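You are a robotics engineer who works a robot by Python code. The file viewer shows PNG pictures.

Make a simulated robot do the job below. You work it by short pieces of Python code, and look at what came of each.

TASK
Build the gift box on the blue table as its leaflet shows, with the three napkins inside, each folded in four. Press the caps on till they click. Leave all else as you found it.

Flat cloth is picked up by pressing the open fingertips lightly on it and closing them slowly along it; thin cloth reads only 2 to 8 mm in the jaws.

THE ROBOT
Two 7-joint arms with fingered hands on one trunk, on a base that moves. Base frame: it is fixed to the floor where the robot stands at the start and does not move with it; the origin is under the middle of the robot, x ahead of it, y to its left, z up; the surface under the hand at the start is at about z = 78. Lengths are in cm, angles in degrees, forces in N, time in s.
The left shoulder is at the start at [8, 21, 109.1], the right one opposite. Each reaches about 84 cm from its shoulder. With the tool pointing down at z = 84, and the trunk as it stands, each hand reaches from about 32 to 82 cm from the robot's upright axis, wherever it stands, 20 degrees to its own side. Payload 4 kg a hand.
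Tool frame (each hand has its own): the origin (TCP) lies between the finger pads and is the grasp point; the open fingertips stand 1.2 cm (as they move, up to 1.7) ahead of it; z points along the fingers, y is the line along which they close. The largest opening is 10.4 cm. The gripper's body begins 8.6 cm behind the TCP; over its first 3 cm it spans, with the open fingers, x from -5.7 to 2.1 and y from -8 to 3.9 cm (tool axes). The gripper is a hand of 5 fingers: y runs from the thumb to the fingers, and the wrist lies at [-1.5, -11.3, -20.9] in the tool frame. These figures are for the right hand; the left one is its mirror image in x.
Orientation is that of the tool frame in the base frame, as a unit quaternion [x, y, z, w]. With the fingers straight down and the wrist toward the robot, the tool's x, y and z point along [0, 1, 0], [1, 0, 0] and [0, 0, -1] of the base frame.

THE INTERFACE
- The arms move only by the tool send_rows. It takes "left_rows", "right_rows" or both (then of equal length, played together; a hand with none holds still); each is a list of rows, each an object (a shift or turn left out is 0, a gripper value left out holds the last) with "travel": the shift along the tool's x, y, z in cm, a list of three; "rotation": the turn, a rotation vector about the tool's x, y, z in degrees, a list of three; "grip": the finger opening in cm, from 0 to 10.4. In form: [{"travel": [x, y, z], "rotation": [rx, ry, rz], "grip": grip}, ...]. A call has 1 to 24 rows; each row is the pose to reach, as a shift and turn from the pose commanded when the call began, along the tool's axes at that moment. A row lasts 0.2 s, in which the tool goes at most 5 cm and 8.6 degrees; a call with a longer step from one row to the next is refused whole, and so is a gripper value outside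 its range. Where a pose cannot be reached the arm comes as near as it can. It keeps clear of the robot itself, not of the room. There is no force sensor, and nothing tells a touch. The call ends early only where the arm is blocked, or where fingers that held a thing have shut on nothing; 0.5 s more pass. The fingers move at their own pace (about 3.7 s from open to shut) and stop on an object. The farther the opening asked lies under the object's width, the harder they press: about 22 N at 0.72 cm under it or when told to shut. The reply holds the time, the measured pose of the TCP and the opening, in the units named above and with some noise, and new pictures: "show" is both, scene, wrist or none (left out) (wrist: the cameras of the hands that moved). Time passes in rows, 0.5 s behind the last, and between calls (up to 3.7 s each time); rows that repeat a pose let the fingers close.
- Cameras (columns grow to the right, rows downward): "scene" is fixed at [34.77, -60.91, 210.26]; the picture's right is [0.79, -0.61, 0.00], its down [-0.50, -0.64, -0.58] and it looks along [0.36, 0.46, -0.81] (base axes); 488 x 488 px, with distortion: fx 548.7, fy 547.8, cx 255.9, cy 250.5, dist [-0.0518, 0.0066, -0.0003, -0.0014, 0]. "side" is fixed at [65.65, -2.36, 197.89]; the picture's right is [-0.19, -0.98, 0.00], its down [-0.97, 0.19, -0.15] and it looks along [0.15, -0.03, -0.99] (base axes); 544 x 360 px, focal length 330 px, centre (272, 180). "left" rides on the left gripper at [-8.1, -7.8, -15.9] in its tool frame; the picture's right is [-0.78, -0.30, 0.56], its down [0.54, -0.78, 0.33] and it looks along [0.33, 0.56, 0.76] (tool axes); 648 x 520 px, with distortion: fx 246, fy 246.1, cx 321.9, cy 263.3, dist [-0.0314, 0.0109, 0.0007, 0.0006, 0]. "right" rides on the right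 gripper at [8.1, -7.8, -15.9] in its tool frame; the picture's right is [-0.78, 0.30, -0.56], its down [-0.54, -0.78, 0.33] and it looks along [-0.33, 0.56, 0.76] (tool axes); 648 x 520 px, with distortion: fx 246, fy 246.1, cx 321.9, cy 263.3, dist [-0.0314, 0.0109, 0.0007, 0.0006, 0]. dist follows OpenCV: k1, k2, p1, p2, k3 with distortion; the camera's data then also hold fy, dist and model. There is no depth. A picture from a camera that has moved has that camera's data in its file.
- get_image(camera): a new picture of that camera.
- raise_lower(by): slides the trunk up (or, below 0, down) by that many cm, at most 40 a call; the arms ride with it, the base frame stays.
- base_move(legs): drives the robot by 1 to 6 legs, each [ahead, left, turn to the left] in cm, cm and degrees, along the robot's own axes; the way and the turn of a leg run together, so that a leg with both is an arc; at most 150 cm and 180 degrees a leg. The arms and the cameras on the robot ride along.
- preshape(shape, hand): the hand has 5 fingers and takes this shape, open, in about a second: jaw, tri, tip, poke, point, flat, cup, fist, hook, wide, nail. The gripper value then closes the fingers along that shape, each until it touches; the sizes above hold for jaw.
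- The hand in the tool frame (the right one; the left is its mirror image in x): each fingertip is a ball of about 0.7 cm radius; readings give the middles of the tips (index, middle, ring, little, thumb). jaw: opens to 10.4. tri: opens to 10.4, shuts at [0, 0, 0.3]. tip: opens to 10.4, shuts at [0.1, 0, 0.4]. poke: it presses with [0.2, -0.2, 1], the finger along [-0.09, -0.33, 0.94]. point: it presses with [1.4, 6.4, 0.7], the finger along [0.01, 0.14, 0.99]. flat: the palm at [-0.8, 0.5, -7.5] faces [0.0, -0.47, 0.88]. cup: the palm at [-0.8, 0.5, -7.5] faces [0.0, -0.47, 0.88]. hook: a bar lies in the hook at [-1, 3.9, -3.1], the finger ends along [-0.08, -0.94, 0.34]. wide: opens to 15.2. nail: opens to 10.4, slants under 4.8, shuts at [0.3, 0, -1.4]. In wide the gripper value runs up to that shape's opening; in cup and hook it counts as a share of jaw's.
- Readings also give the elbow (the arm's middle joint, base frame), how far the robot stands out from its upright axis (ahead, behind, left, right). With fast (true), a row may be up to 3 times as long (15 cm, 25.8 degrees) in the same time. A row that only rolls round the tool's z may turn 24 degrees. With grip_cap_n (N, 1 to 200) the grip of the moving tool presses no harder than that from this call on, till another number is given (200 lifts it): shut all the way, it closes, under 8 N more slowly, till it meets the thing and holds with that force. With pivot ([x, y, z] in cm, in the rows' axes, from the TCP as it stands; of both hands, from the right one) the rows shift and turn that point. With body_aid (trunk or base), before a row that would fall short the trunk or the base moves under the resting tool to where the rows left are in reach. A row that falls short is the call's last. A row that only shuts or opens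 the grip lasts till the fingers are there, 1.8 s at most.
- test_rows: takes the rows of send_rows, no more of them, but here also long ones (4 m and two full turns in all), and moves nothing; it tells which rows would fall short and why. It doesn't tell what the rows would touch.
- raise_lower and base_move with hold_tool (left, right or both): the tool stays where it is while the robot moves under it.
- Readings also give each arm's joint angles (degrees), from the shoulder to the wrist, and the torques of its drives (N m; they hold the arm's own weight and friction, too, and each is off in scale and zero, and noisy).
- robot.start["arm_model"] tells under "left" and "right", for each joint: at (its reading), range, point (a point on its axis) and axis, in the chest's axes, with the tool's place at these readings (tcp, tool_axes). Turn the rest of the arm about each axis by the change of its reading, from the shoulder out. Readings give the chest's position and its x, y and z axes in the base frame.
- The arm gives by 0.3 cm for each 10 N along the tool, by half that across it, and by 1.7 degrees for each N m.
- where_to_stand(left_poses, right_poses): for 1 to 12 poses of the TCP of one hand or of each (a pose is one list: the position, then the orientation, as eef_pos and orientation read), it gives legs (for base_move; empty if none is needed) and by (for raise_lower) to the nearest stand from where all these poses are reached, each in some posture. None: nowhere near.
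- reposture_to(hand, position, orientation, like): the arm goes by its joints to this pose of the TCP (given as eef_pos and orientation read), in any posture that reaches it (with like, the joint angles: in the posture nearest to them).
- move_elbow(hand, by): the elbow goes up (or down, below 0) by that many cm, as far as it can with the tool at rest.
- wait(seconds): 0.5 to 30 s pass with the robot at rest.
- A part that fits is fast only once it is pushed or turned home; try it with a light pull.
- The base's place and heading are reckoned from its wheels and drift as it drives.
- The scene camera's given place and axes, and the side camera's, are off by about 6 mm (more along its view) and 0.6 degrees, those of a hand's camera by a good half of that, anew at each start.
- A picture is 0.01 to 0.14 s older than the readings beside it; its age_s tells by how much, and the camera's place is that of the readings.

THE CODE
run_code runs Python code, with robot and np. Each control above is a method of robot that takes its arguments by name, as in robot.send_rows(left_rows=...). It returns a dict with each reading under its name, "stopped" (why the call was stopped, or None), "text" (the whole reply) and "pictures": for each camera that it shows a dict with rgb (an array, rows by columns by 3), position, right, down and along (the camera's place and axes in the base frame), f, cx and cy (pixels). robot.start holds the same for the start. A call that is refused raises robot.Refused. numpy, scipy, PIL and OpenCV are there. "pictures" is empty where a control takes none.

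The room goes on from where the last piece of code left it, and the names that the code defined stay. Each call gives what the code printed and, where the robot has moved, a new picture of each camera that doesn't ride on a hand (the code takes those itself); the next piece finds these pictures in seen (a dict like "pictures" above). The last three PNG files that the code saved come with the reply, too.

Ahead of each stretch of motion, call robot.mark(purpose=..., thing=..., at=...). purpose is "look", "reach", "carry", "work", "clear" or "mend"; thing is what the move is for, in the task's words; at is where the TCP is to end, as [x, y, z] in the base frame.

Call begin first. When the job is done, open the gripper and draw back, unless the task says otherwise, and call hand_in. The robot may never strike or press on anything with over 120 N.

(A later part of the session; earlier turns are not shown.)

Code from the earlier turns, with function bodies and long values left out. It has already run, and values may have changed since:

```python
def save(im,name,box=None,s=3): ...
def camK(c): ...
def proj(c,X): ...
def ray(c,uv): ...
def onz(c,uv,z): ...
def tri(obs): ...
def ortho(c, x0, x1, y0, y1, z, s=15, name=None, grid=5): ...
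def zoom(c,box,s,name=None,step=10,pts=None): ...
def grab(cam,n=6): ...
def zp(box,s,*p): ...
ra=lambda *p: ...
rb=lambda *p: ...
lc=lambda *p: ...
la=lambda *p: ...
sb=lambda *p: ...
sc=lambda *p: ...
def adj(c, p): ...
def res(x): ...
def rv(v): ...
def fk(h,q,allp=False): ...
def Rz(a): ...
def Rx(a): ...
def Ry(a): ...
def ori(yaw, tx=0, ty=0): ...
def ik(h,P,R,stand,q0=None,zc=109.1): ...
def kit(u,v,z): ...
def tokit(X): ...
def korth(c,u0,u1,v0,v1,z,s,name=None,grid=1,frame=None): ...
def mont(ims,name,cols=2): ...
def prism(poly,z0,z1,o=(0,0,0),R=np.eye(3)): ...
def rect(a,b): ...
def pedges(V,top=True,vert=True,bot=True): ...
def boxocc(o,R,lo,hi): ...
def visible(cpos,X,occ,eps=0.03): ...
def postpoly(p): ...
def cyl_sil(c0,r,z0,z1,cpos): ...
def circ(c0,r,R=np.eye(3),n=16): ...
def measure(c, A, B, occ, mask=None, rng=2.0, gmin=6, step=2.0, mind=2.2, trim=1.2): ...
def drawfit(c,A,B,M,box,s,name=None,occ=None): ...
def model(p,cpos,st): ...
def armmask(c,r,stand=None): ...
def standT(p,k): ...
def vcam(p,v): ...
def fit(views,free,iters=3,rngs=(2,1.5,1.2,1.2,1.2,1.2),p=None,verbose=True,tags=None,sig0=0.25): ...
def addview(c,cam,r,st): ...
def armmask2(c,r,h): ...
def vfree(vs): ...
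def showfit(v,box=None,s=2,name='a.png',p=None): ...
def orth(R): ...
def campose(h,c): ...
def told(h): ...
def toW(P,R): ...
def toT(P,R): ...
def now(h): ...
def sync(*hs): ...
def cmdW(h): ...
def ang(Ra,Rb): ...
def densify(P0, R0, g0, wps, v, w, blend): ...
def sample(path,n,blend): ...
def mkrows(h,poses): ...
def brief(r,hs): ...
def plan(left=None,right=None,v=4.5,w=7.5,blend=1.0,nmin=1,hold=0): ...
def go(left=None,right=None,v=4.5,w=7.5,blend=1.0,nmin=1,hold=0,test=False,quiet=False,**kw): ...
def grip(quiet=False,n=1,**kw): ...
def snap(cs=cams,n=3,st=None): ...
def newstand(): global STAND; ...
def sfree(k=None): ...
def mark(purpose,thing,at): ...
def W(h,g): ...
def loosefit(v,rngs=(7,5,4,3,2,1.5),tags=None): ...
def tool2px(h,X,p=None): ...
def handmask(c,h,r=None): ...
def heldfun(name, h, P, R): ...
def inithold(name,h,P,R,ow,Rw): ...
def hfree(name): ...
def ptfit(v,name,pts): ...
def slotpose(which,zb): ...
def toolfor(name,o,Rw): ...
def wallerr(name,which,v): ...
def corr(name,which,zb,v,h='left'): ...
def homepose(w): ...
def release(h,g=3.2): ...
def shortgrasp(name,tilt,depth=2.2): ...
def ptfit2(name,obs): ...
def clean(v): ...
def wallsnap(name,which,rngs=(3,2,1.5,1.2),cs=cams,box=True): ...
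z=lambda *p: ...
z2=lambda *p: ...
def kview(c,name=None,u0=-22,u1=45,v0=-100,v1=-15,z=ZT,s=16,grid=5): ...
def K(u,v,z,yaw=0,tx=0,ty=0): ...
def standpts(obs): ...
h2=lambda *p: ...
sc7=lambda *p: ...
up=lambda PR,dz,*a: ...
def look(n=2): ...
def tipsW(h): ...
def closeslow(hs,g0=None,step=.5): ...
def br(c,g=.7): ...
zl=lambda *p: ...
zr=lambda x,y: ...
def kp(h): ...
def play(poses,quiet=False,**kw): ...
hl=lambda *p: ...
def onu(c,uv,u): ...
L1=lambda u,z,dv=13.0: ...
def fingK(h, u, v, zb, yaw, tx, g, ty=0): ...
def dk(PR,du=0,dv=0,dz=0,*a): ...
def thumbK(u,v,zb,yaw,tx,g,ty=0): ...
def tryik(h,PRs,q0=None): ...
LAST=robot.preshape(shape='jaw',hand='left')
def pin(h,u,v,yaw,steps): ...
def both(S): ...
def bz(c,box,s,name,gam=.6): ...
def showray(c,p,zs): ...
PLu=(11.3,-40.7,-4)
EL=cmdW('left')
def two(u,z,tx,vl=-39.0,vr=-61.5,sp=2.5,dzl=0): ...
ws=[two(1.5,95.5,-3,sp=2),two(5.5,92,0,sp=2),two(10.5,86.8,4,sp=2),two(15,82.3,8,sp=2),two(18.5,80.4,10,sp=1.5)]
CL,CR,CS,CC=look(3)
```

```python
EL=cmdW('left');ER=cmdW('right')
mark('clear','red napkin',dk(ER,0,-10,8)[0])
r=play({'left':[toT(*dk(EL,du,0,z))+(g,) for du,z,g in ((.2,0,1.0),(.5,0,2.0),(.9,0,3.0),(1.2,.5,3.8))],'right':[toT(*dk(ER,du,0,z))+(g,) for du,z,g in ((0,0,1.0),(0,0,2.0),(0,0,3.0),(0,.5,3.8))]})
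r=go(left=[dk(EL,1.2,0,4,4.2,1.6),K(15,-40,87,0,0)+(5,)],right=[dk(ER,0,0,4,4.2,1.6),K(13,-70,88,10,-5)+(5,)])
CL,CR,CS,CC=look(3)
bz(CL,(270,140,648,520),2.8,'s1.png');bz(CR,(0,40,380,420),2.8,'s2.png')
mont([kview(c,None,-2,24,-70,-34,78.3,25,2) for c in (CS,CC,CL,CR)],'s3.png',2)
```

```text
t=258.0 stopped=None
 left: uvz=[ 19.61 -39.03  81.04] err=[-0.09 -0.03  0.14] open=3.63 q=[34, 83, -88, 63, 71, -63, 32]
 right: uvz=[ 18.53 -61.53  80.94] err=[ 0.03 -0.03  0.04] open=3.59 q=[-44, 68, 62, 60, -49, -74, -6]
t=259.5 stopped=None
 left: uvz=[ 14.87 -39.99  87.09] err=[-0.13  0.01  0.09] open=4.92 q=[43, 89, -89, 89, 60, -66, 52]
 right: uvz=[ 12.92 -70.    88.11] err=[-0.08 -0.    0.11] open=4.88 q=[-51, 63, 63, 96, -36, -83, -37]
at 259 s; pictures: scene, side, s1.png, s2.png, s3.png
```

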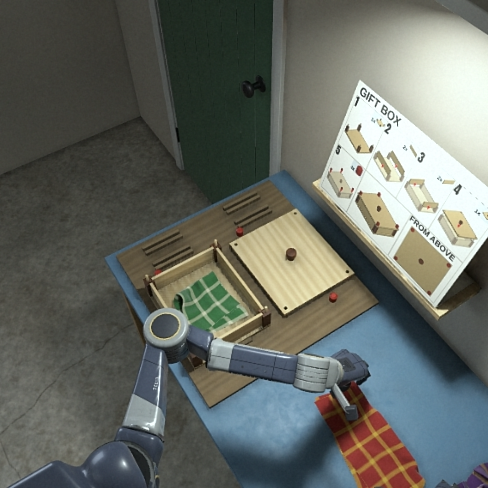

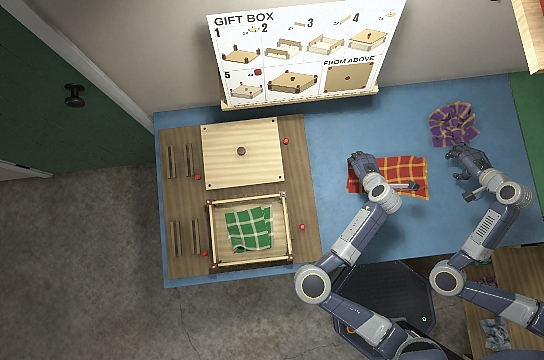

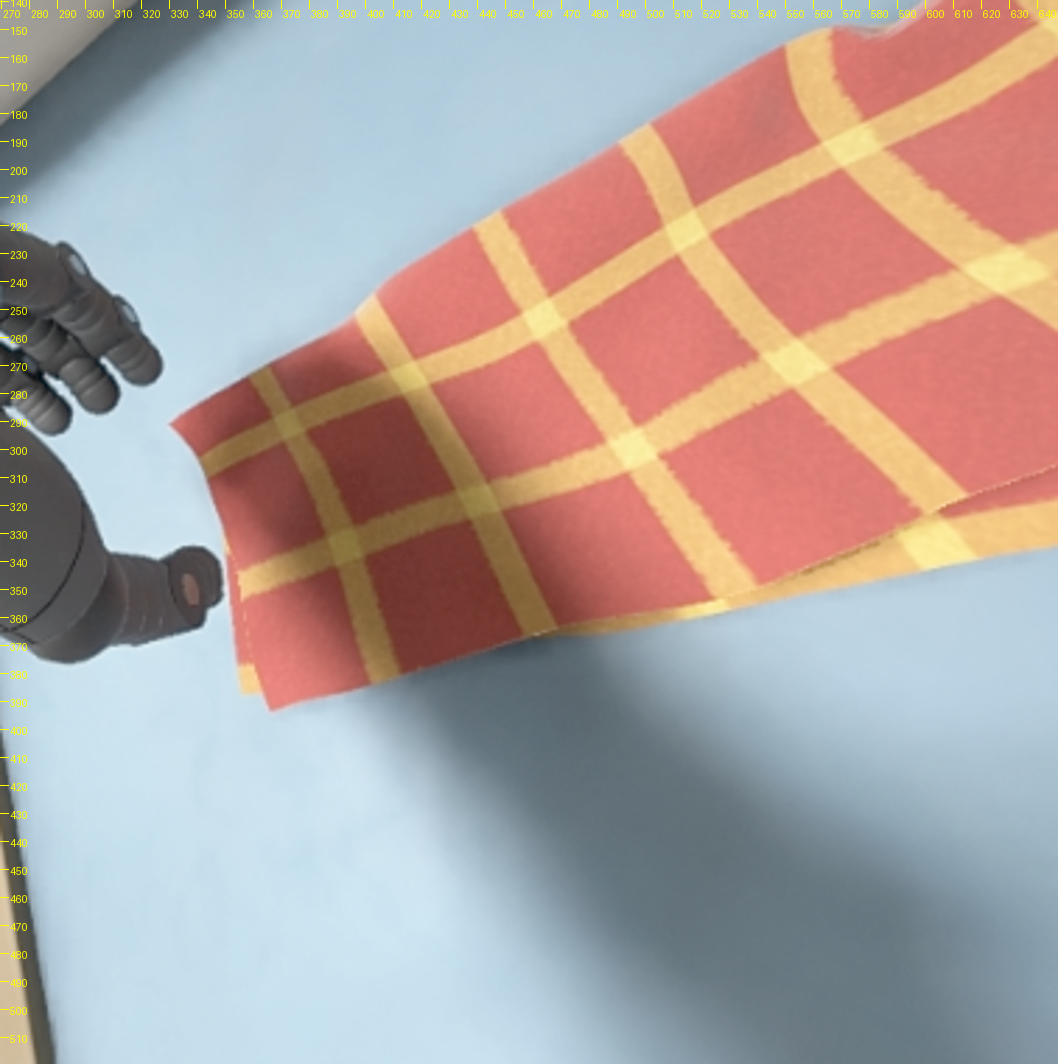

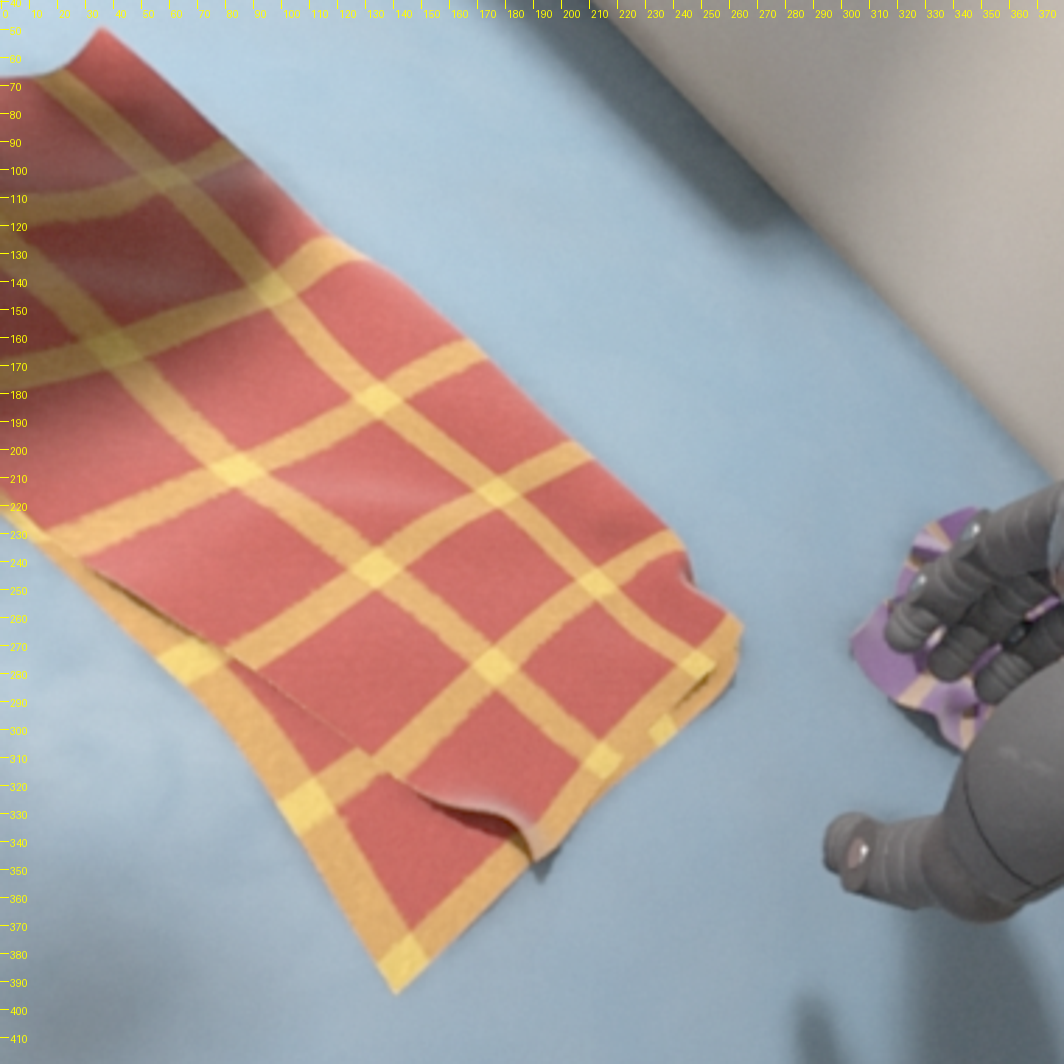

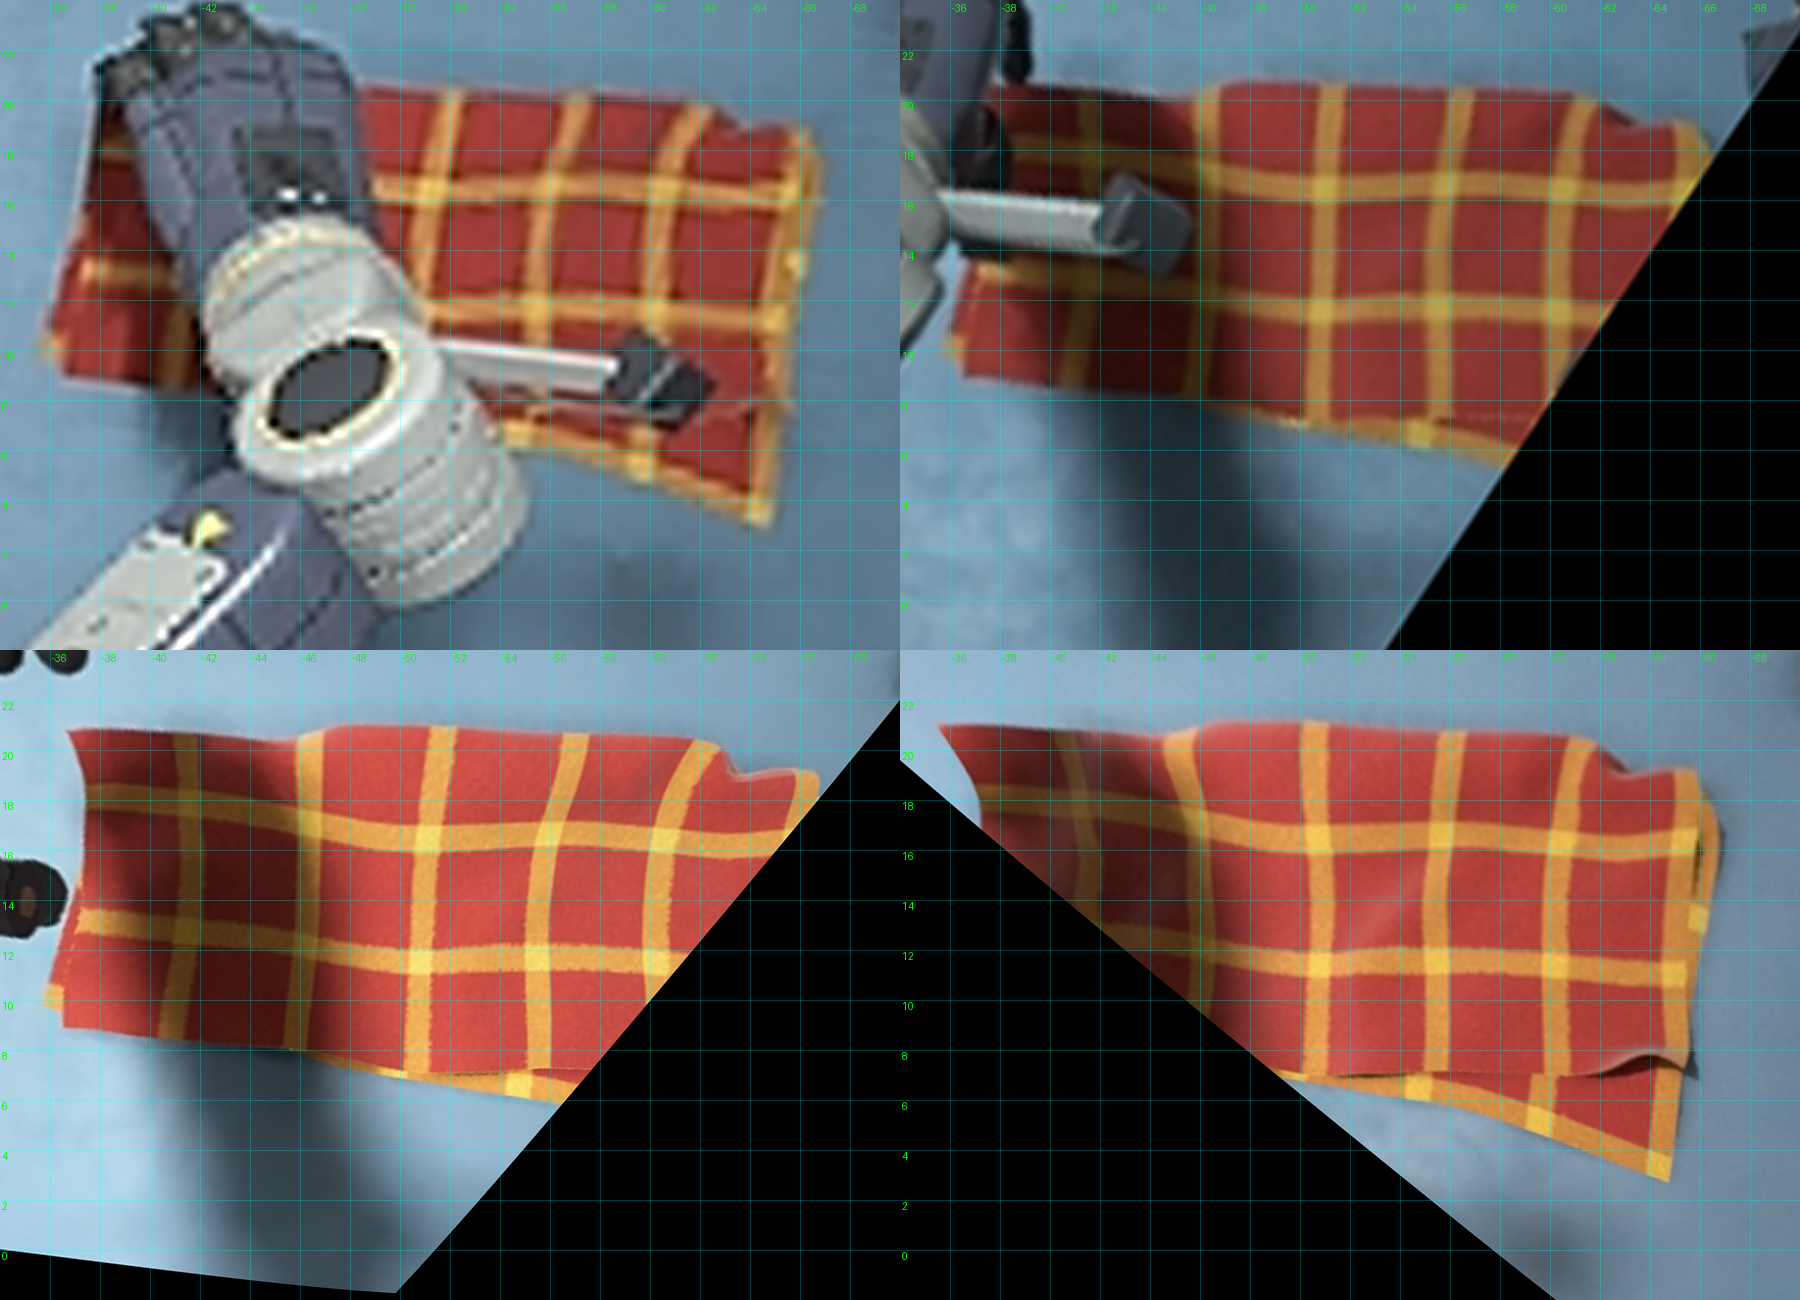

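```python
G0=K(13.3,-51.0,78.8,82,-1.3)
tryik('left',[K(14,-45,87,40,-2),up(G0,4),G0,up(G0,18),K(4,-30,100,88,0),K(0,-18,97.5,90,0)])
print()
G0b=K(13.3,-52.0,78.8,-98,-1.3)
tryik('left',[K(14,-45,87,-50,-2),up(G0b,4),G0b,up(G0b,18)])
o=go(left=[K(14,-46,86,45,-2),up(G0,3),G0],right=[K(18,-86,88,15,-10)],test=True)
```

```text
[ 14. -45.  87.] (array([ 21.86,  90.25, -93.87,  80.2 ,  52.54, -92.3 ,  98.86]), np.float64(0.0005267307763130967), np.float64(22.701352887539727), array([ 56.83, -20.19, 109.52]))
[ 13.3 -51.   82.8] (array([  -5.01,   89.78, -105.54,   45.8 ,   72.46, -104.64,  130.9 ]), np.float64(0.0007864911459727387), np.float64(10.356874320961907), array([ 58.57, -34.12, 109.66]))
[ 13.3 -51.   78.8] (array([  -5.84,   84.44, -104.24,   43.33,   68.25, -102.06,  131.53]), np.float64(0.0007176873176930605), np.float64(12.943001674944881), array([ 58.44, -34.52, 106.82]))
[ 13.3 -51.   96.8] (array([  -5.75,  106.31, -107.37,   44.34,   82.51, -113.35,  123.01]), np.float64(0.0010809038103220502), np.float64(1.6466123617093018), array([ 57.15, -34.27, 118.23]))
[  4. -30. 100.] (array([  40.45,  115.92,  -93.57,   85.67,   87.35, -112.72,  126.53]), np.float64(0.001288736828384931), np.float64(2.280174513795089), array([ 49.44, -13.57, 122.47]))
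[ -0.  -18.   97.5] (array([  62.62,  110.97,  -90.29,   93.93,   78.47, -106.72,  116.54]), np.float64(0.0010021744596519088), np.float64(8.283257014862869), array([ 41.98,  -6.08, 119.98]))

[ 14. -45.  87.] (array([ 39.71,  72.65, -70.52,  75.87,  81.13, -66.91, -20.56]), np.float64(0.00015635712329571943), np.float64(48.085234986308464), array([ 51.03, -13.04,  99.66]))
[ 13.3 -52.   82.8] (array([ 17.68,  74.12, -66.22,  44.1 ,  99.23, -84.77, -76.23]), np.float64(0.000497755025493295), np.float64(30.230929044699366), array([ 56.26, -22.71, 100.27]))
[ 13.3 -52.   78.8] (array([ 16.67,  70.18, -65.8 ,  41.56,  96.84, -82.4 , -79.87]), np.float64(0.00039163009523749054), np.float64(32.59747448313007), array([ 55.73, -23.34,  98.31]))
[ 13.3 -52.   96.8] (array([ 16.71,  89.29, -63.63,  42.6 , 106.6 , -94.55, -68.04]), np.float64(0.0007226562465715039), np.float64(20.447172367982148), array([ 57.7 , -22.95, 107.99]))
12 rows; every row is in reach
left fingertips at the last pose, as now bent (base frame): [[79.3, -45.0, 78.7], [77.7, -44.7, 78.7], [76.0, -44.3, 79.1], [74.6, -43.7, 80.3], [77.3, -51.2, 78.7]]
right fingertips at the last pose, as now bent (base frame): [[82.7, -82.3, 88.2], [83.0, -84.0, 88.2], [83.3, -85.6, 88.5], [83.5, -87.0, 89.8], [76.5, -84.0, 87.2]]
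at 259 s; pictures: scene, side
```

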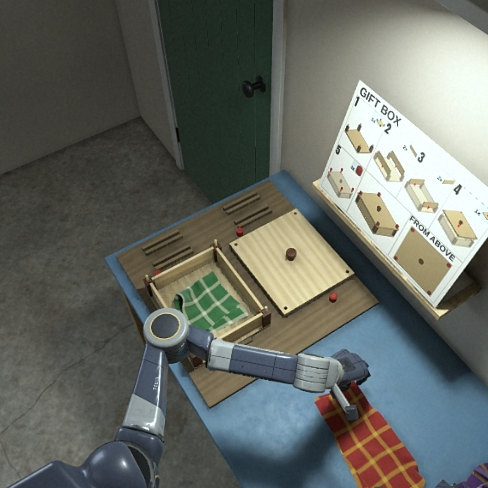

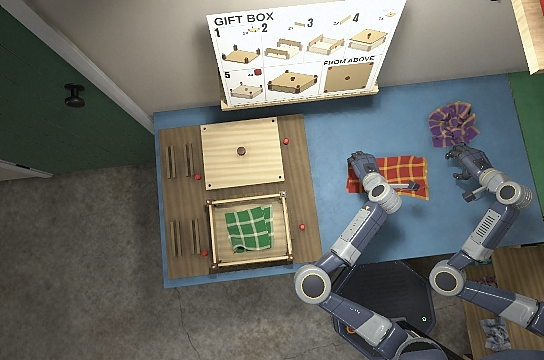

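```python
PLu=(13.2,-50.55,82)
G0=K(PLu[0],PLu[1],78.8,PLu[2],-1.2)
mark('reach','red napkin',G0[0])
r=go(left=[K(14,-46,86.5,45,-2)+(6,),up(G0,3.2,6.0),up(G0,1.2,6.0,1.5),G0+(6.0,.6)],right=[K(15,-80,89,15,-10)+(5,),K(17,-88,88,20,-10)+(5,)],blend=.6)
print(tokit(tipsW('left'))[[0,1,4]].round(2).tolist())
mark('work','red napkin',G0[0])
r=play({'left':pin('left',*PLu,[(78.76,-1.3,5.5),(78.72,-1.8,5.2)])})
print(tokit(tipsW('left'))[[0,1,4]].round(2).tolist())
CL,CR,CS,CC=look(3)
bz(CL,(220,130,500,410),4,'s1.png')
mont([kview(c,None,-2,24,-70,-34,78.3,25,2) for c in (CS,CL)],'s3.png',2)
```

```text
t=263.5 stopped=None
 left: uvz=[ 13.23 -50.69  79.06] err=[ 0.03 -0.14  0.26] open=5.88 q=[-3, 79, -88, 48, 52, -110, 130]
 right: uvz=[ 17.02 -87.97  88.11] err=[0.02 0.03 0.11] open=4.88 q=[-17, 68, 66, 82, -18, -92, -67]
[[14.27, -47.08, 78.73], [12.61, -46.89, 78.72], [12.71, -54.44, 78.73]]
t=264.5 stopped=None
 left: uvz=[ 13.25 -50.71  78.89] err=[ 0.05 -0.16  0.17] open=3.11 q=[-4, 79, -88, 47, 52, -110, 130]
[[14.0, -48.8, 78.65], [12.55, -48.25, 78.68], [13.18, -51.97, 78.75]]
at 265 s; pictures: scene, side, s1.png, s3.png
```

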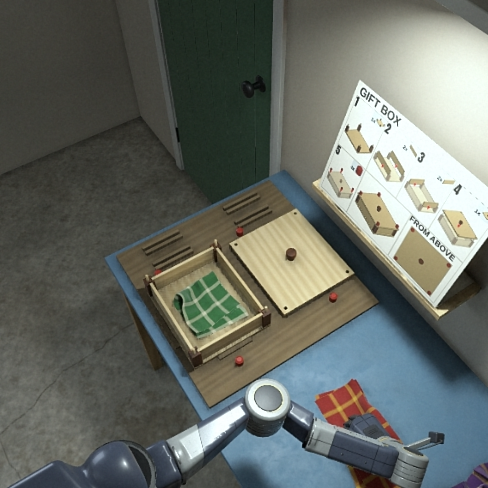

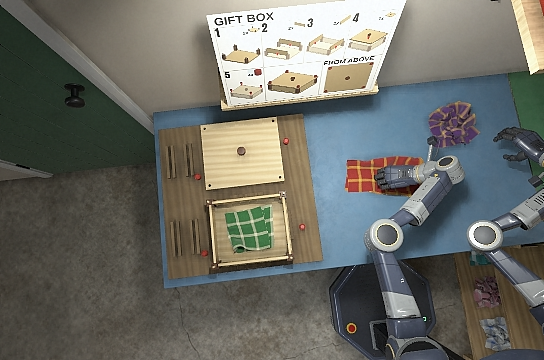

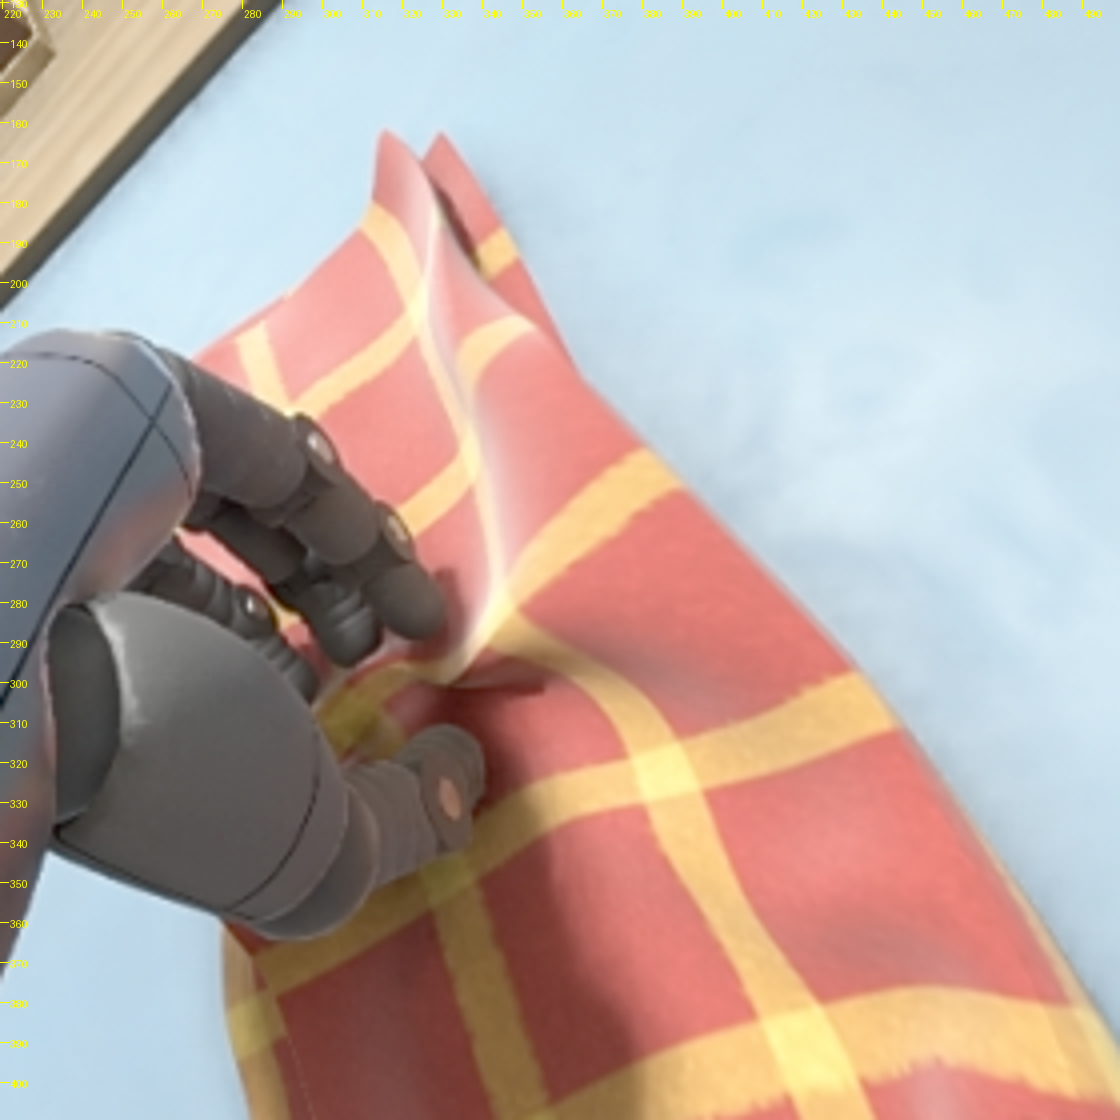

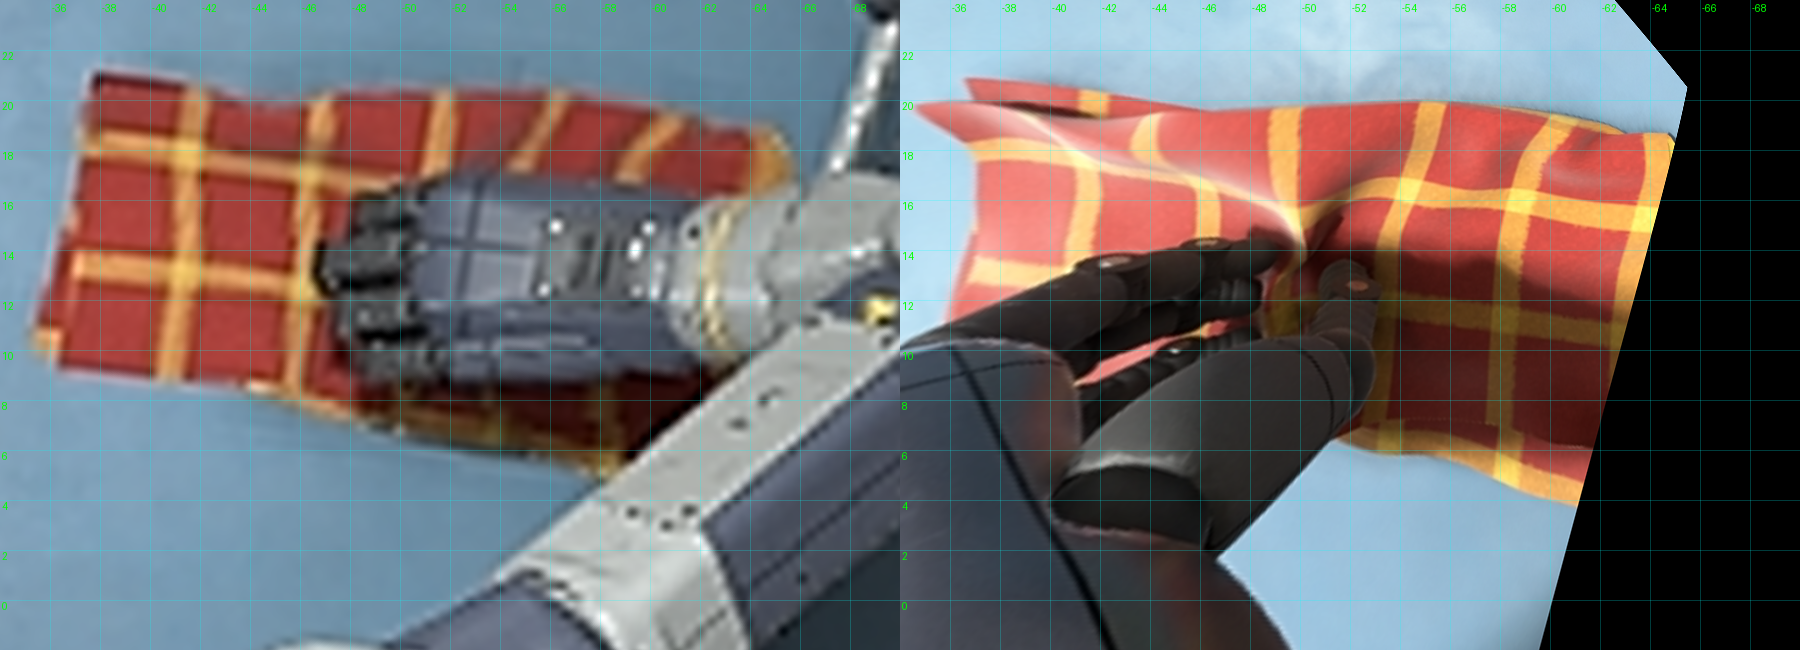

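```python
r=play({'left':pin('left',*PLu,[(78.7,-2.3,4.4),(78.68,-2.5,3.4),(78.68,-2.5,2.3),(78.68,-2.5,1.3),(78.68,-2.5,.6),(78.68,-2.5,0),(78.68,-2.5,0)])})
print(LAST['left_fingertips'])
EL=cmdW('left')
r=go(left=[up(EL,2,0,.7),dk(EL,-.5,.5,8,0,1.8)])
print(LAST['left_fingertips'])
CL,CR,CS,CC=look(3)
bz(CL,(220,130,540,450),3.4,'s1.png')
zoom(CC,(290,360,440,488),7,'s2.png')
```

```text
t=267.1 stopped=None
 left: uvz=[ 13.21 -50.67  78.92] err=[ 0.01 -0.12  0.24] open=1.07 q=[-4, 79, -89, 47, 51, -110, 130]
[[-0.69, 1.21, 0.25], [1.09, 1.15, 0.23], [2.83, 0.9, 0.02], [4.37, 1.09, -1.19], [-0.14, -0.15, -0.03]]
t=269.6 stopped=None
 left: uvz=[ 12.67 -50.12  86.7 ] err=[-0.03 -0.07  0.02] open=0.44 q=[-1, 90, -92, 53, 61, -116, 130]
[[-0.39, 1.19, 0.44], [1.1, 1.08, 0.39], [2.87, 0.58, 0.03], [4.21, 0.67, -1.21], [-0.03, -0.22, -0.03]]
at 270 s; pictures: scene, side, s1.png, s2.png
```

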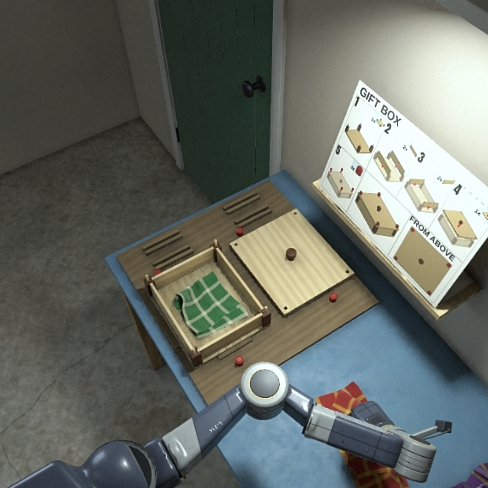

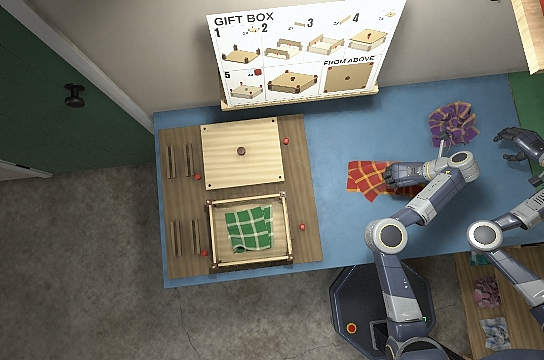

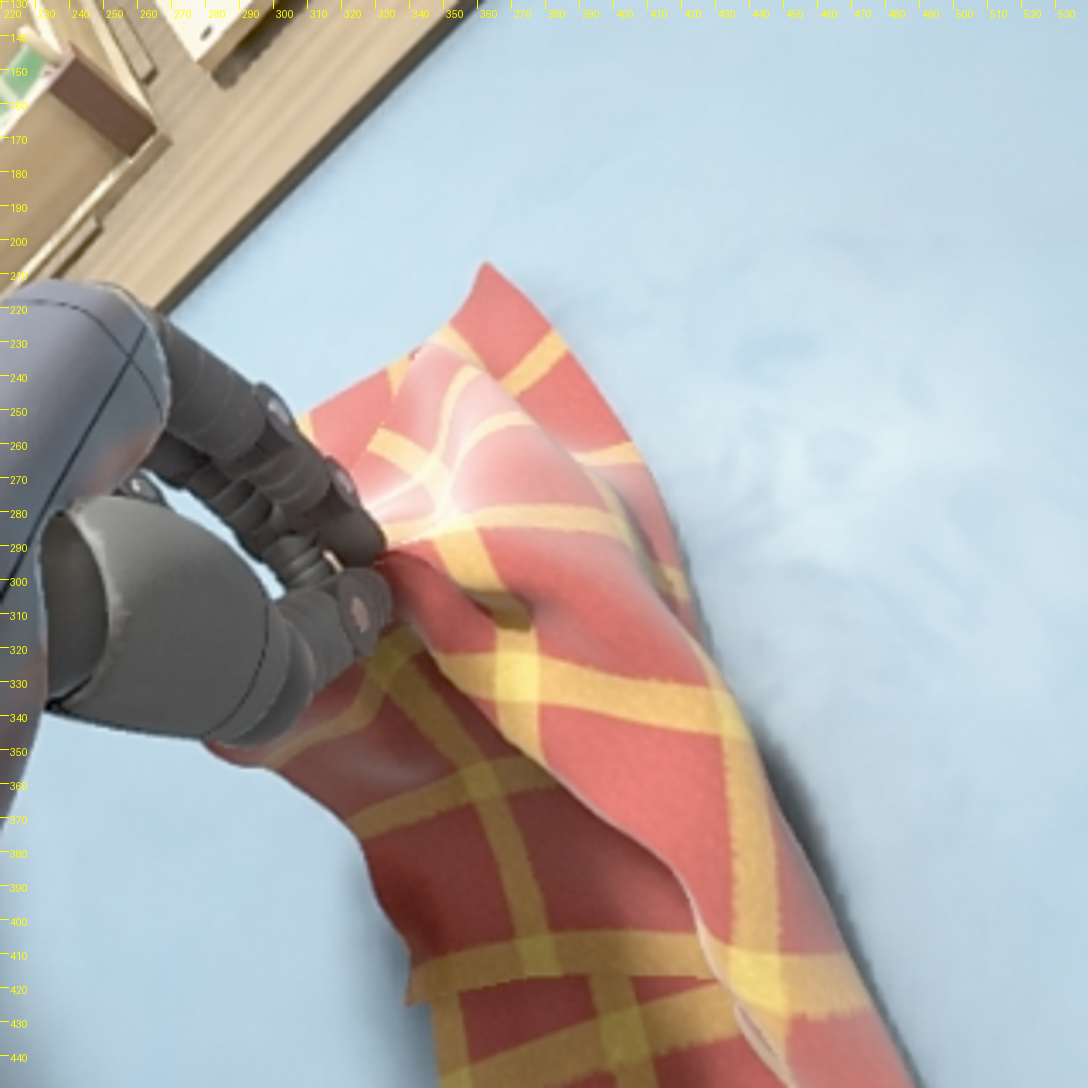

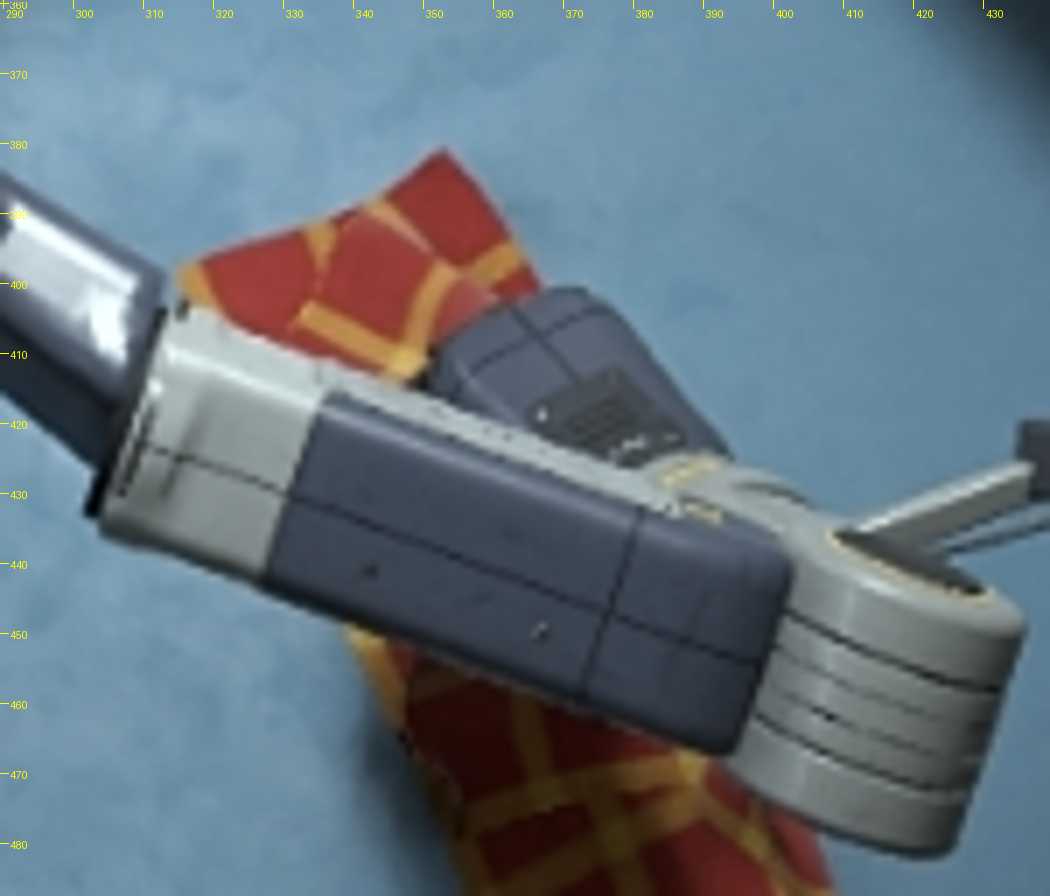

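```python
bz(CL,(200,150,648,520),2.5,'s1.png')
bz(CR,(0,0,400,330),2.5,'s2.png')
mont([kview(c,None,-2,26,-70,-32,78.2,23,2) for c in (CS,CC,CL,CR)],'s3.png',2)
```

```text
at 270 s; pictures: s1.png, s2.png, s3.png
```

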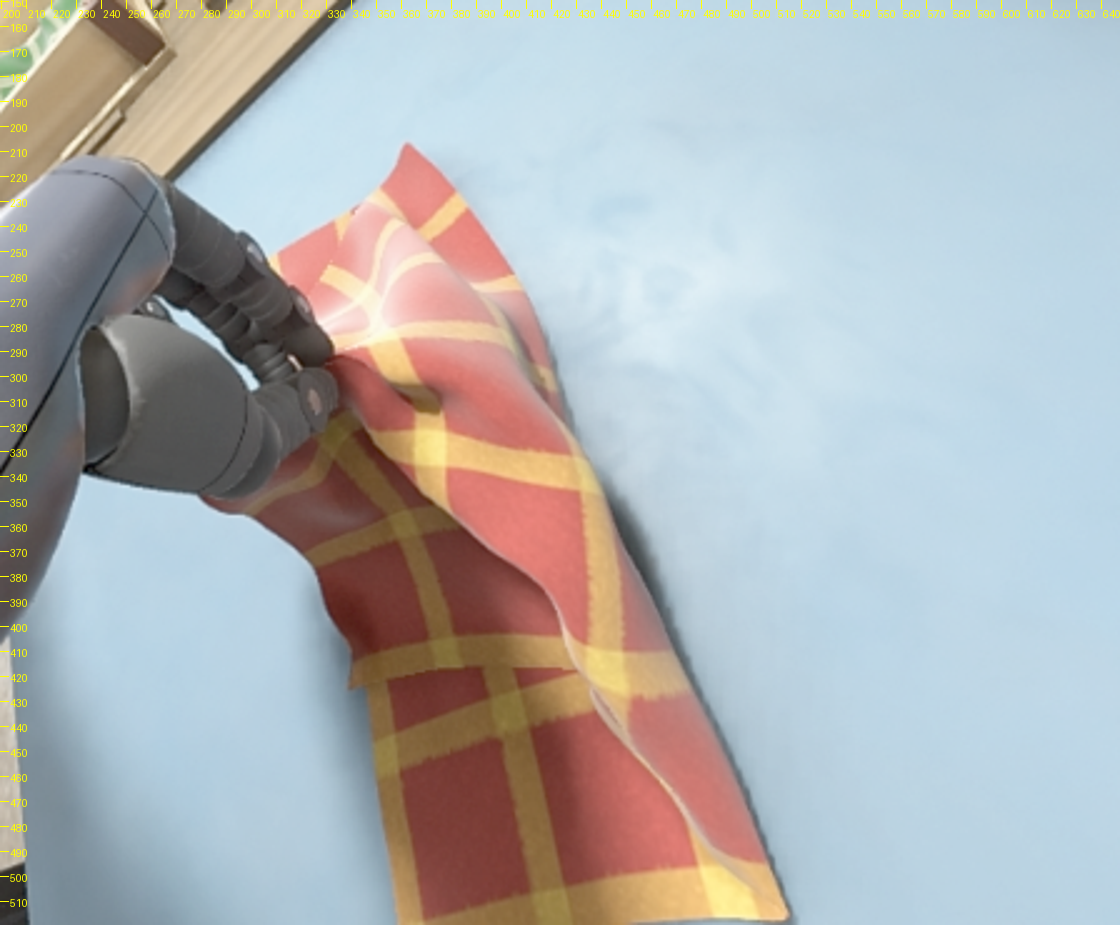

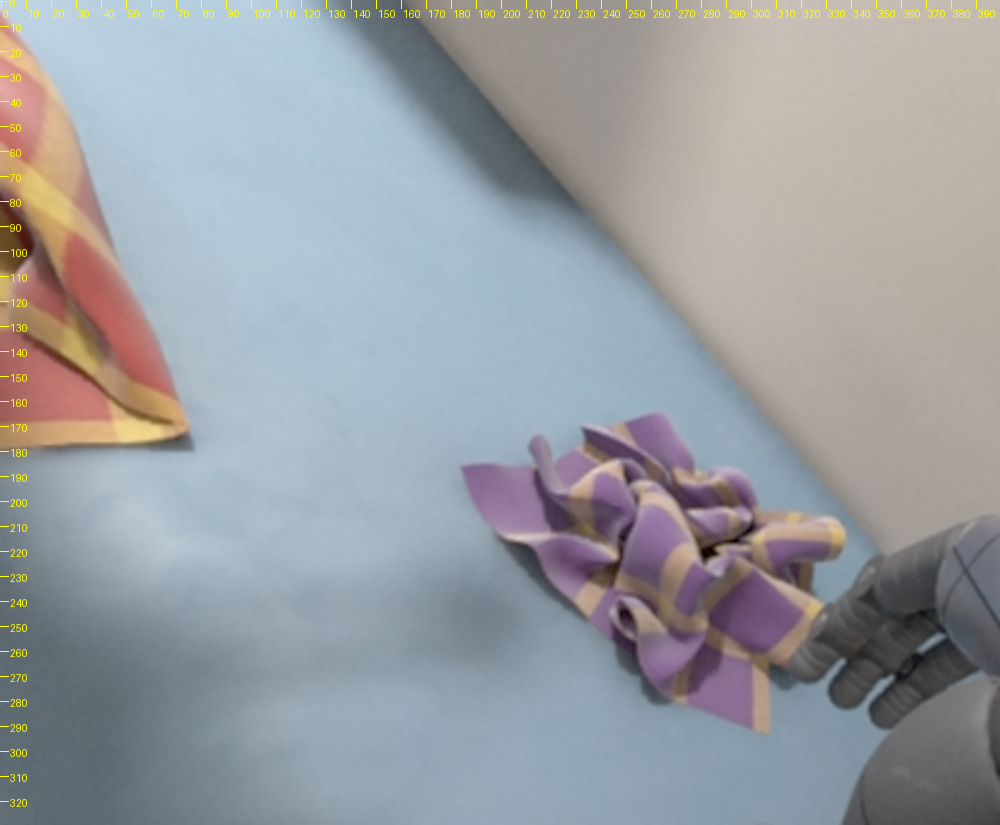

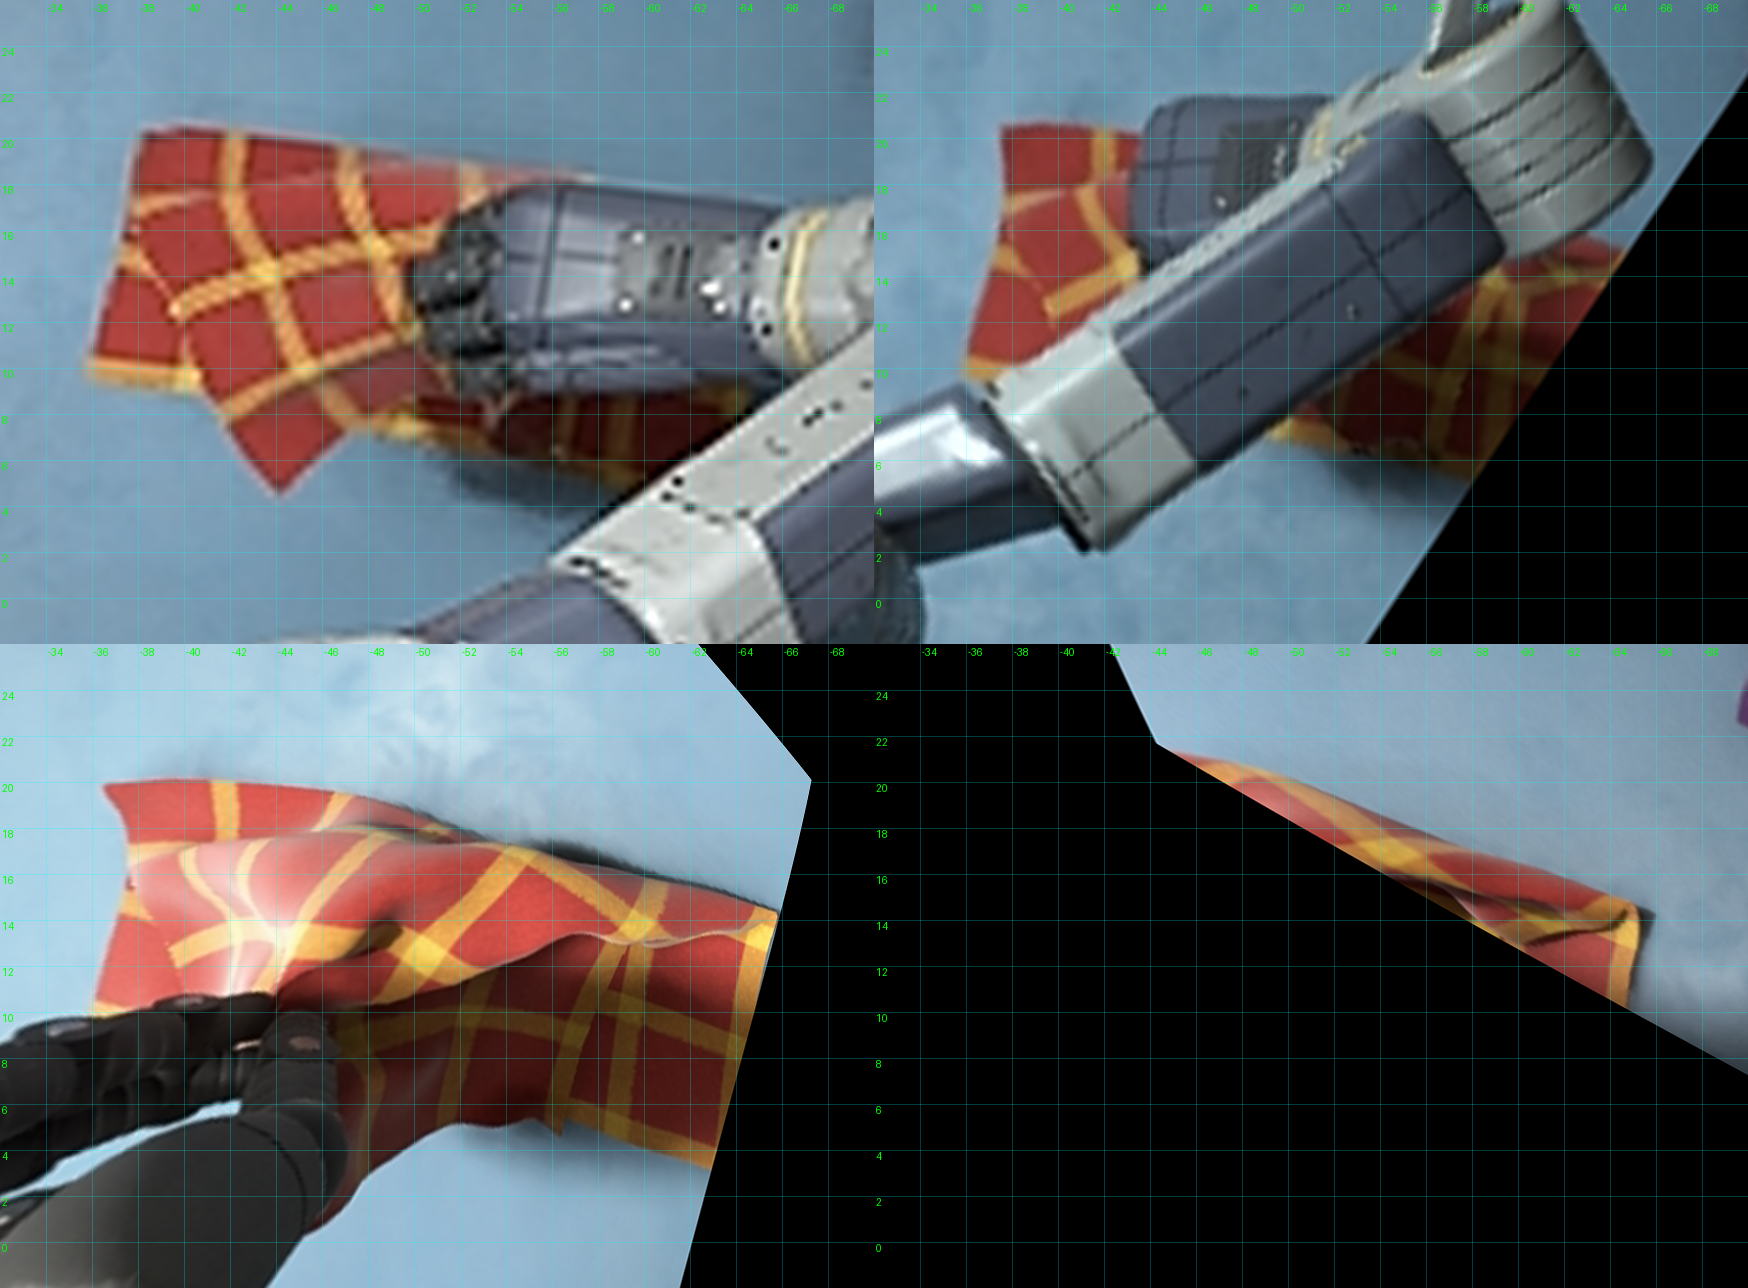

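```python
for yaw,tx,ty in [(80,0,0),(80,15,0),(80,15,-15),(65,10,-10),(80,25,0)]:
    print(yaw,tx,ty)
    tryik('left',[K(14,-48,96,yaw,tx,ty),K(20,-47,103,yaw,tx,ty),K(26,-47,101,yaw,tx,ty),K(18,-49,92,yaw,tx,ty)])
```

```text
80 0 0
[ 14. -48.  96.] (array([   0.81,  105.68, -104.36,   49.6 ,   80.27, -110.83,  121.04]), np.float64(0.0009914730172790453), np.float64(4.167336328251906), array([ 57.5 , -30.98, 117.83]))
[ 20. -47. 103.] (array([ -14.09,  103.78,  -84.2 ,   11.74,   48.94, -111.5 ,   93.88]), np.float64(0.005004079468713635), np.float64(3.4994974264197367), array([ 56.91, -38.47, 116.18]))
[ 26. -47. 101.] (array([ -17.44,  101.1 ,  -65.25,    2.  ,   27.88, -101.13,   90.73]), np.float64(3.4871837219586515), np.float64(4.440892098500626e-16), array([ 56.74, -40.42, 114.18]))
[ 18. -49.  92.] (array([  -6.36,   95.54,  -95.66,   32.9 ,   64.27, -108.43,  113.06]), np.float64(0.0008457049810625727), np.float64(6.573197460826492), array([ 58.35, -34.73, 112.33]))
80 15 0
[ 14. -48.  96.] (array([   9.36,  104.79,  -95.39,   52.15,   85.98, -106.37,  119.22]), np.float64(0.0008739373739833984), np.float64(8.628693902932412), array([ 57.41, -26.62, 117.09]))
[ 20. -47. 103.] (array([  -7.6 ,  105.79,  -82.36,   13.03,   63.3 , -110.11,   93.76]), np.float64(0.004951537693237772), np.float64(4.8879602867711895), array([ 57.36, -35.19, 117.15]))
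[ 26. -47. 101.] (array([ -12.1 ,  103.14,  -64.74,    2.  ,   42.67, -100.57,   88.97]), np.float64(3.4211638262660404), np.float64(4.440892098500626e-16), array([ 57.33, -37.72, 115.22]))
[ 18. -49.  92.] (array([   1.77,   96.81,  -91.25,   37.1 ,   74.91, -103.75,  112.22]), np.float64(0.000723474408976941), np.float64(11.250104733697043), array([ 58.55, -30.48, 112.85]))
80 15 -15
[ 14. -48.  96.] (array([  18.77,  101.79,  -87.63,   72.18,   74.43, -100.37,  133.43]), np.float64(0.0008002753174748583), np.float64(14.6348497922491), array([ 56.76, -21.87, 115.3 ]))
[ 20. -47. 103.] (array([  10.16,  105.42,  -82.33,   48.12,   69.71, -103.08,  116.05]), np.float64(0.0008131663316759353), np.float64(11.923063183245361), array([ 57.38, -26.22, 116.97]))
[ 26. -47. 101.] (array([ -3.03, 100.07, -69.71,  21.29,  49.6 , -97.  , 101.61]), np.float64(0.0018108845145093707), np.float64(17.995586499738124), array([ 58.32, -33.09, 113.81]))
[ 18. -49.  92.] (array([ 12.95,  94.56, -87.02,  61.13,  66.26, -96.93, 128.65]), np.float64(0.0006666540890727255), np.float64(18.070520694438628), array([ 58.05, -24.68, 111.53]))
65 10 -10
[ 14. -48.  96.] (array([ 17.91, 101.98, -88.1 ,  71.23,  72.34, -99.86, 117.6 ]), np.float64(0.0007216971993165069), np.float64(15.140714344158951), array([ 56.86, -22.3 , 115.42]))
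[ 20. -47. 103.] (array([   9.13,  105.1 ,  -81.8 ,   46.92,   66.6 , -102.29,   99.83]), np.float64(0.0007732507183378494), np.float64(12.70736012917628), array([ 57.51, -26.74, 116.79]))
[ 26. -47. 101.] (array([ -4.61,  99.98, -67.27,  19.02,  44.93, -95.21,  85.17]), np.float64(0.0024635000094859623), np.float64(17.01516912433778), array([ 58.26, -33.94, 113.68]))
[ 18. -49.  92.] (array([ 12.07,  94.68, -87.29,  60.05,  64.14, -96.27, 112.88]), np.float64(0.0005890807872211627), np.float64(18.72625421949624), array([ 58.14, -25.14, 111.61]))
80 25 0
[ 14. -48.  96.] (array([  14.59,  103.11,  -90.15,   52.99,   90.03, -103.48,  117.2 ]), np.float64(0.0008018704303398779), np.float64(11.519525769949851), array([ 57.16, -23.97, 116.06]))
[ 20. -47. 103.] (array([  -3.57,  106.1 ,  -79.56,   12.86,   70.99, -109.16,   92.92]), np.float64(0.005548657658230506), np.float64(5.841699363640728), array([ 57.58, -33.17, 117.21]))
[ 26. -47. 101.] (array([  -8.3 ,  103.66,  -63.2 ,    2.  ,   51.44, -100.35,   87.74]), np.float64(3.471194435577183), np.float64(4.440892098500626e-16), array([ 57.67, -35.82, 115.45]))
[ 18. -49.  92.] (array([   6.71,   96.18,  -87.32,   38.45,   80.6 , -100.94,  110.34]), np.float64(0.0006643412400962412), np.float64(14.064961987054062), array([ 58.46, -27.91, 112.39]))
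at 270 s; pictures: none, as the robot has not moved
```

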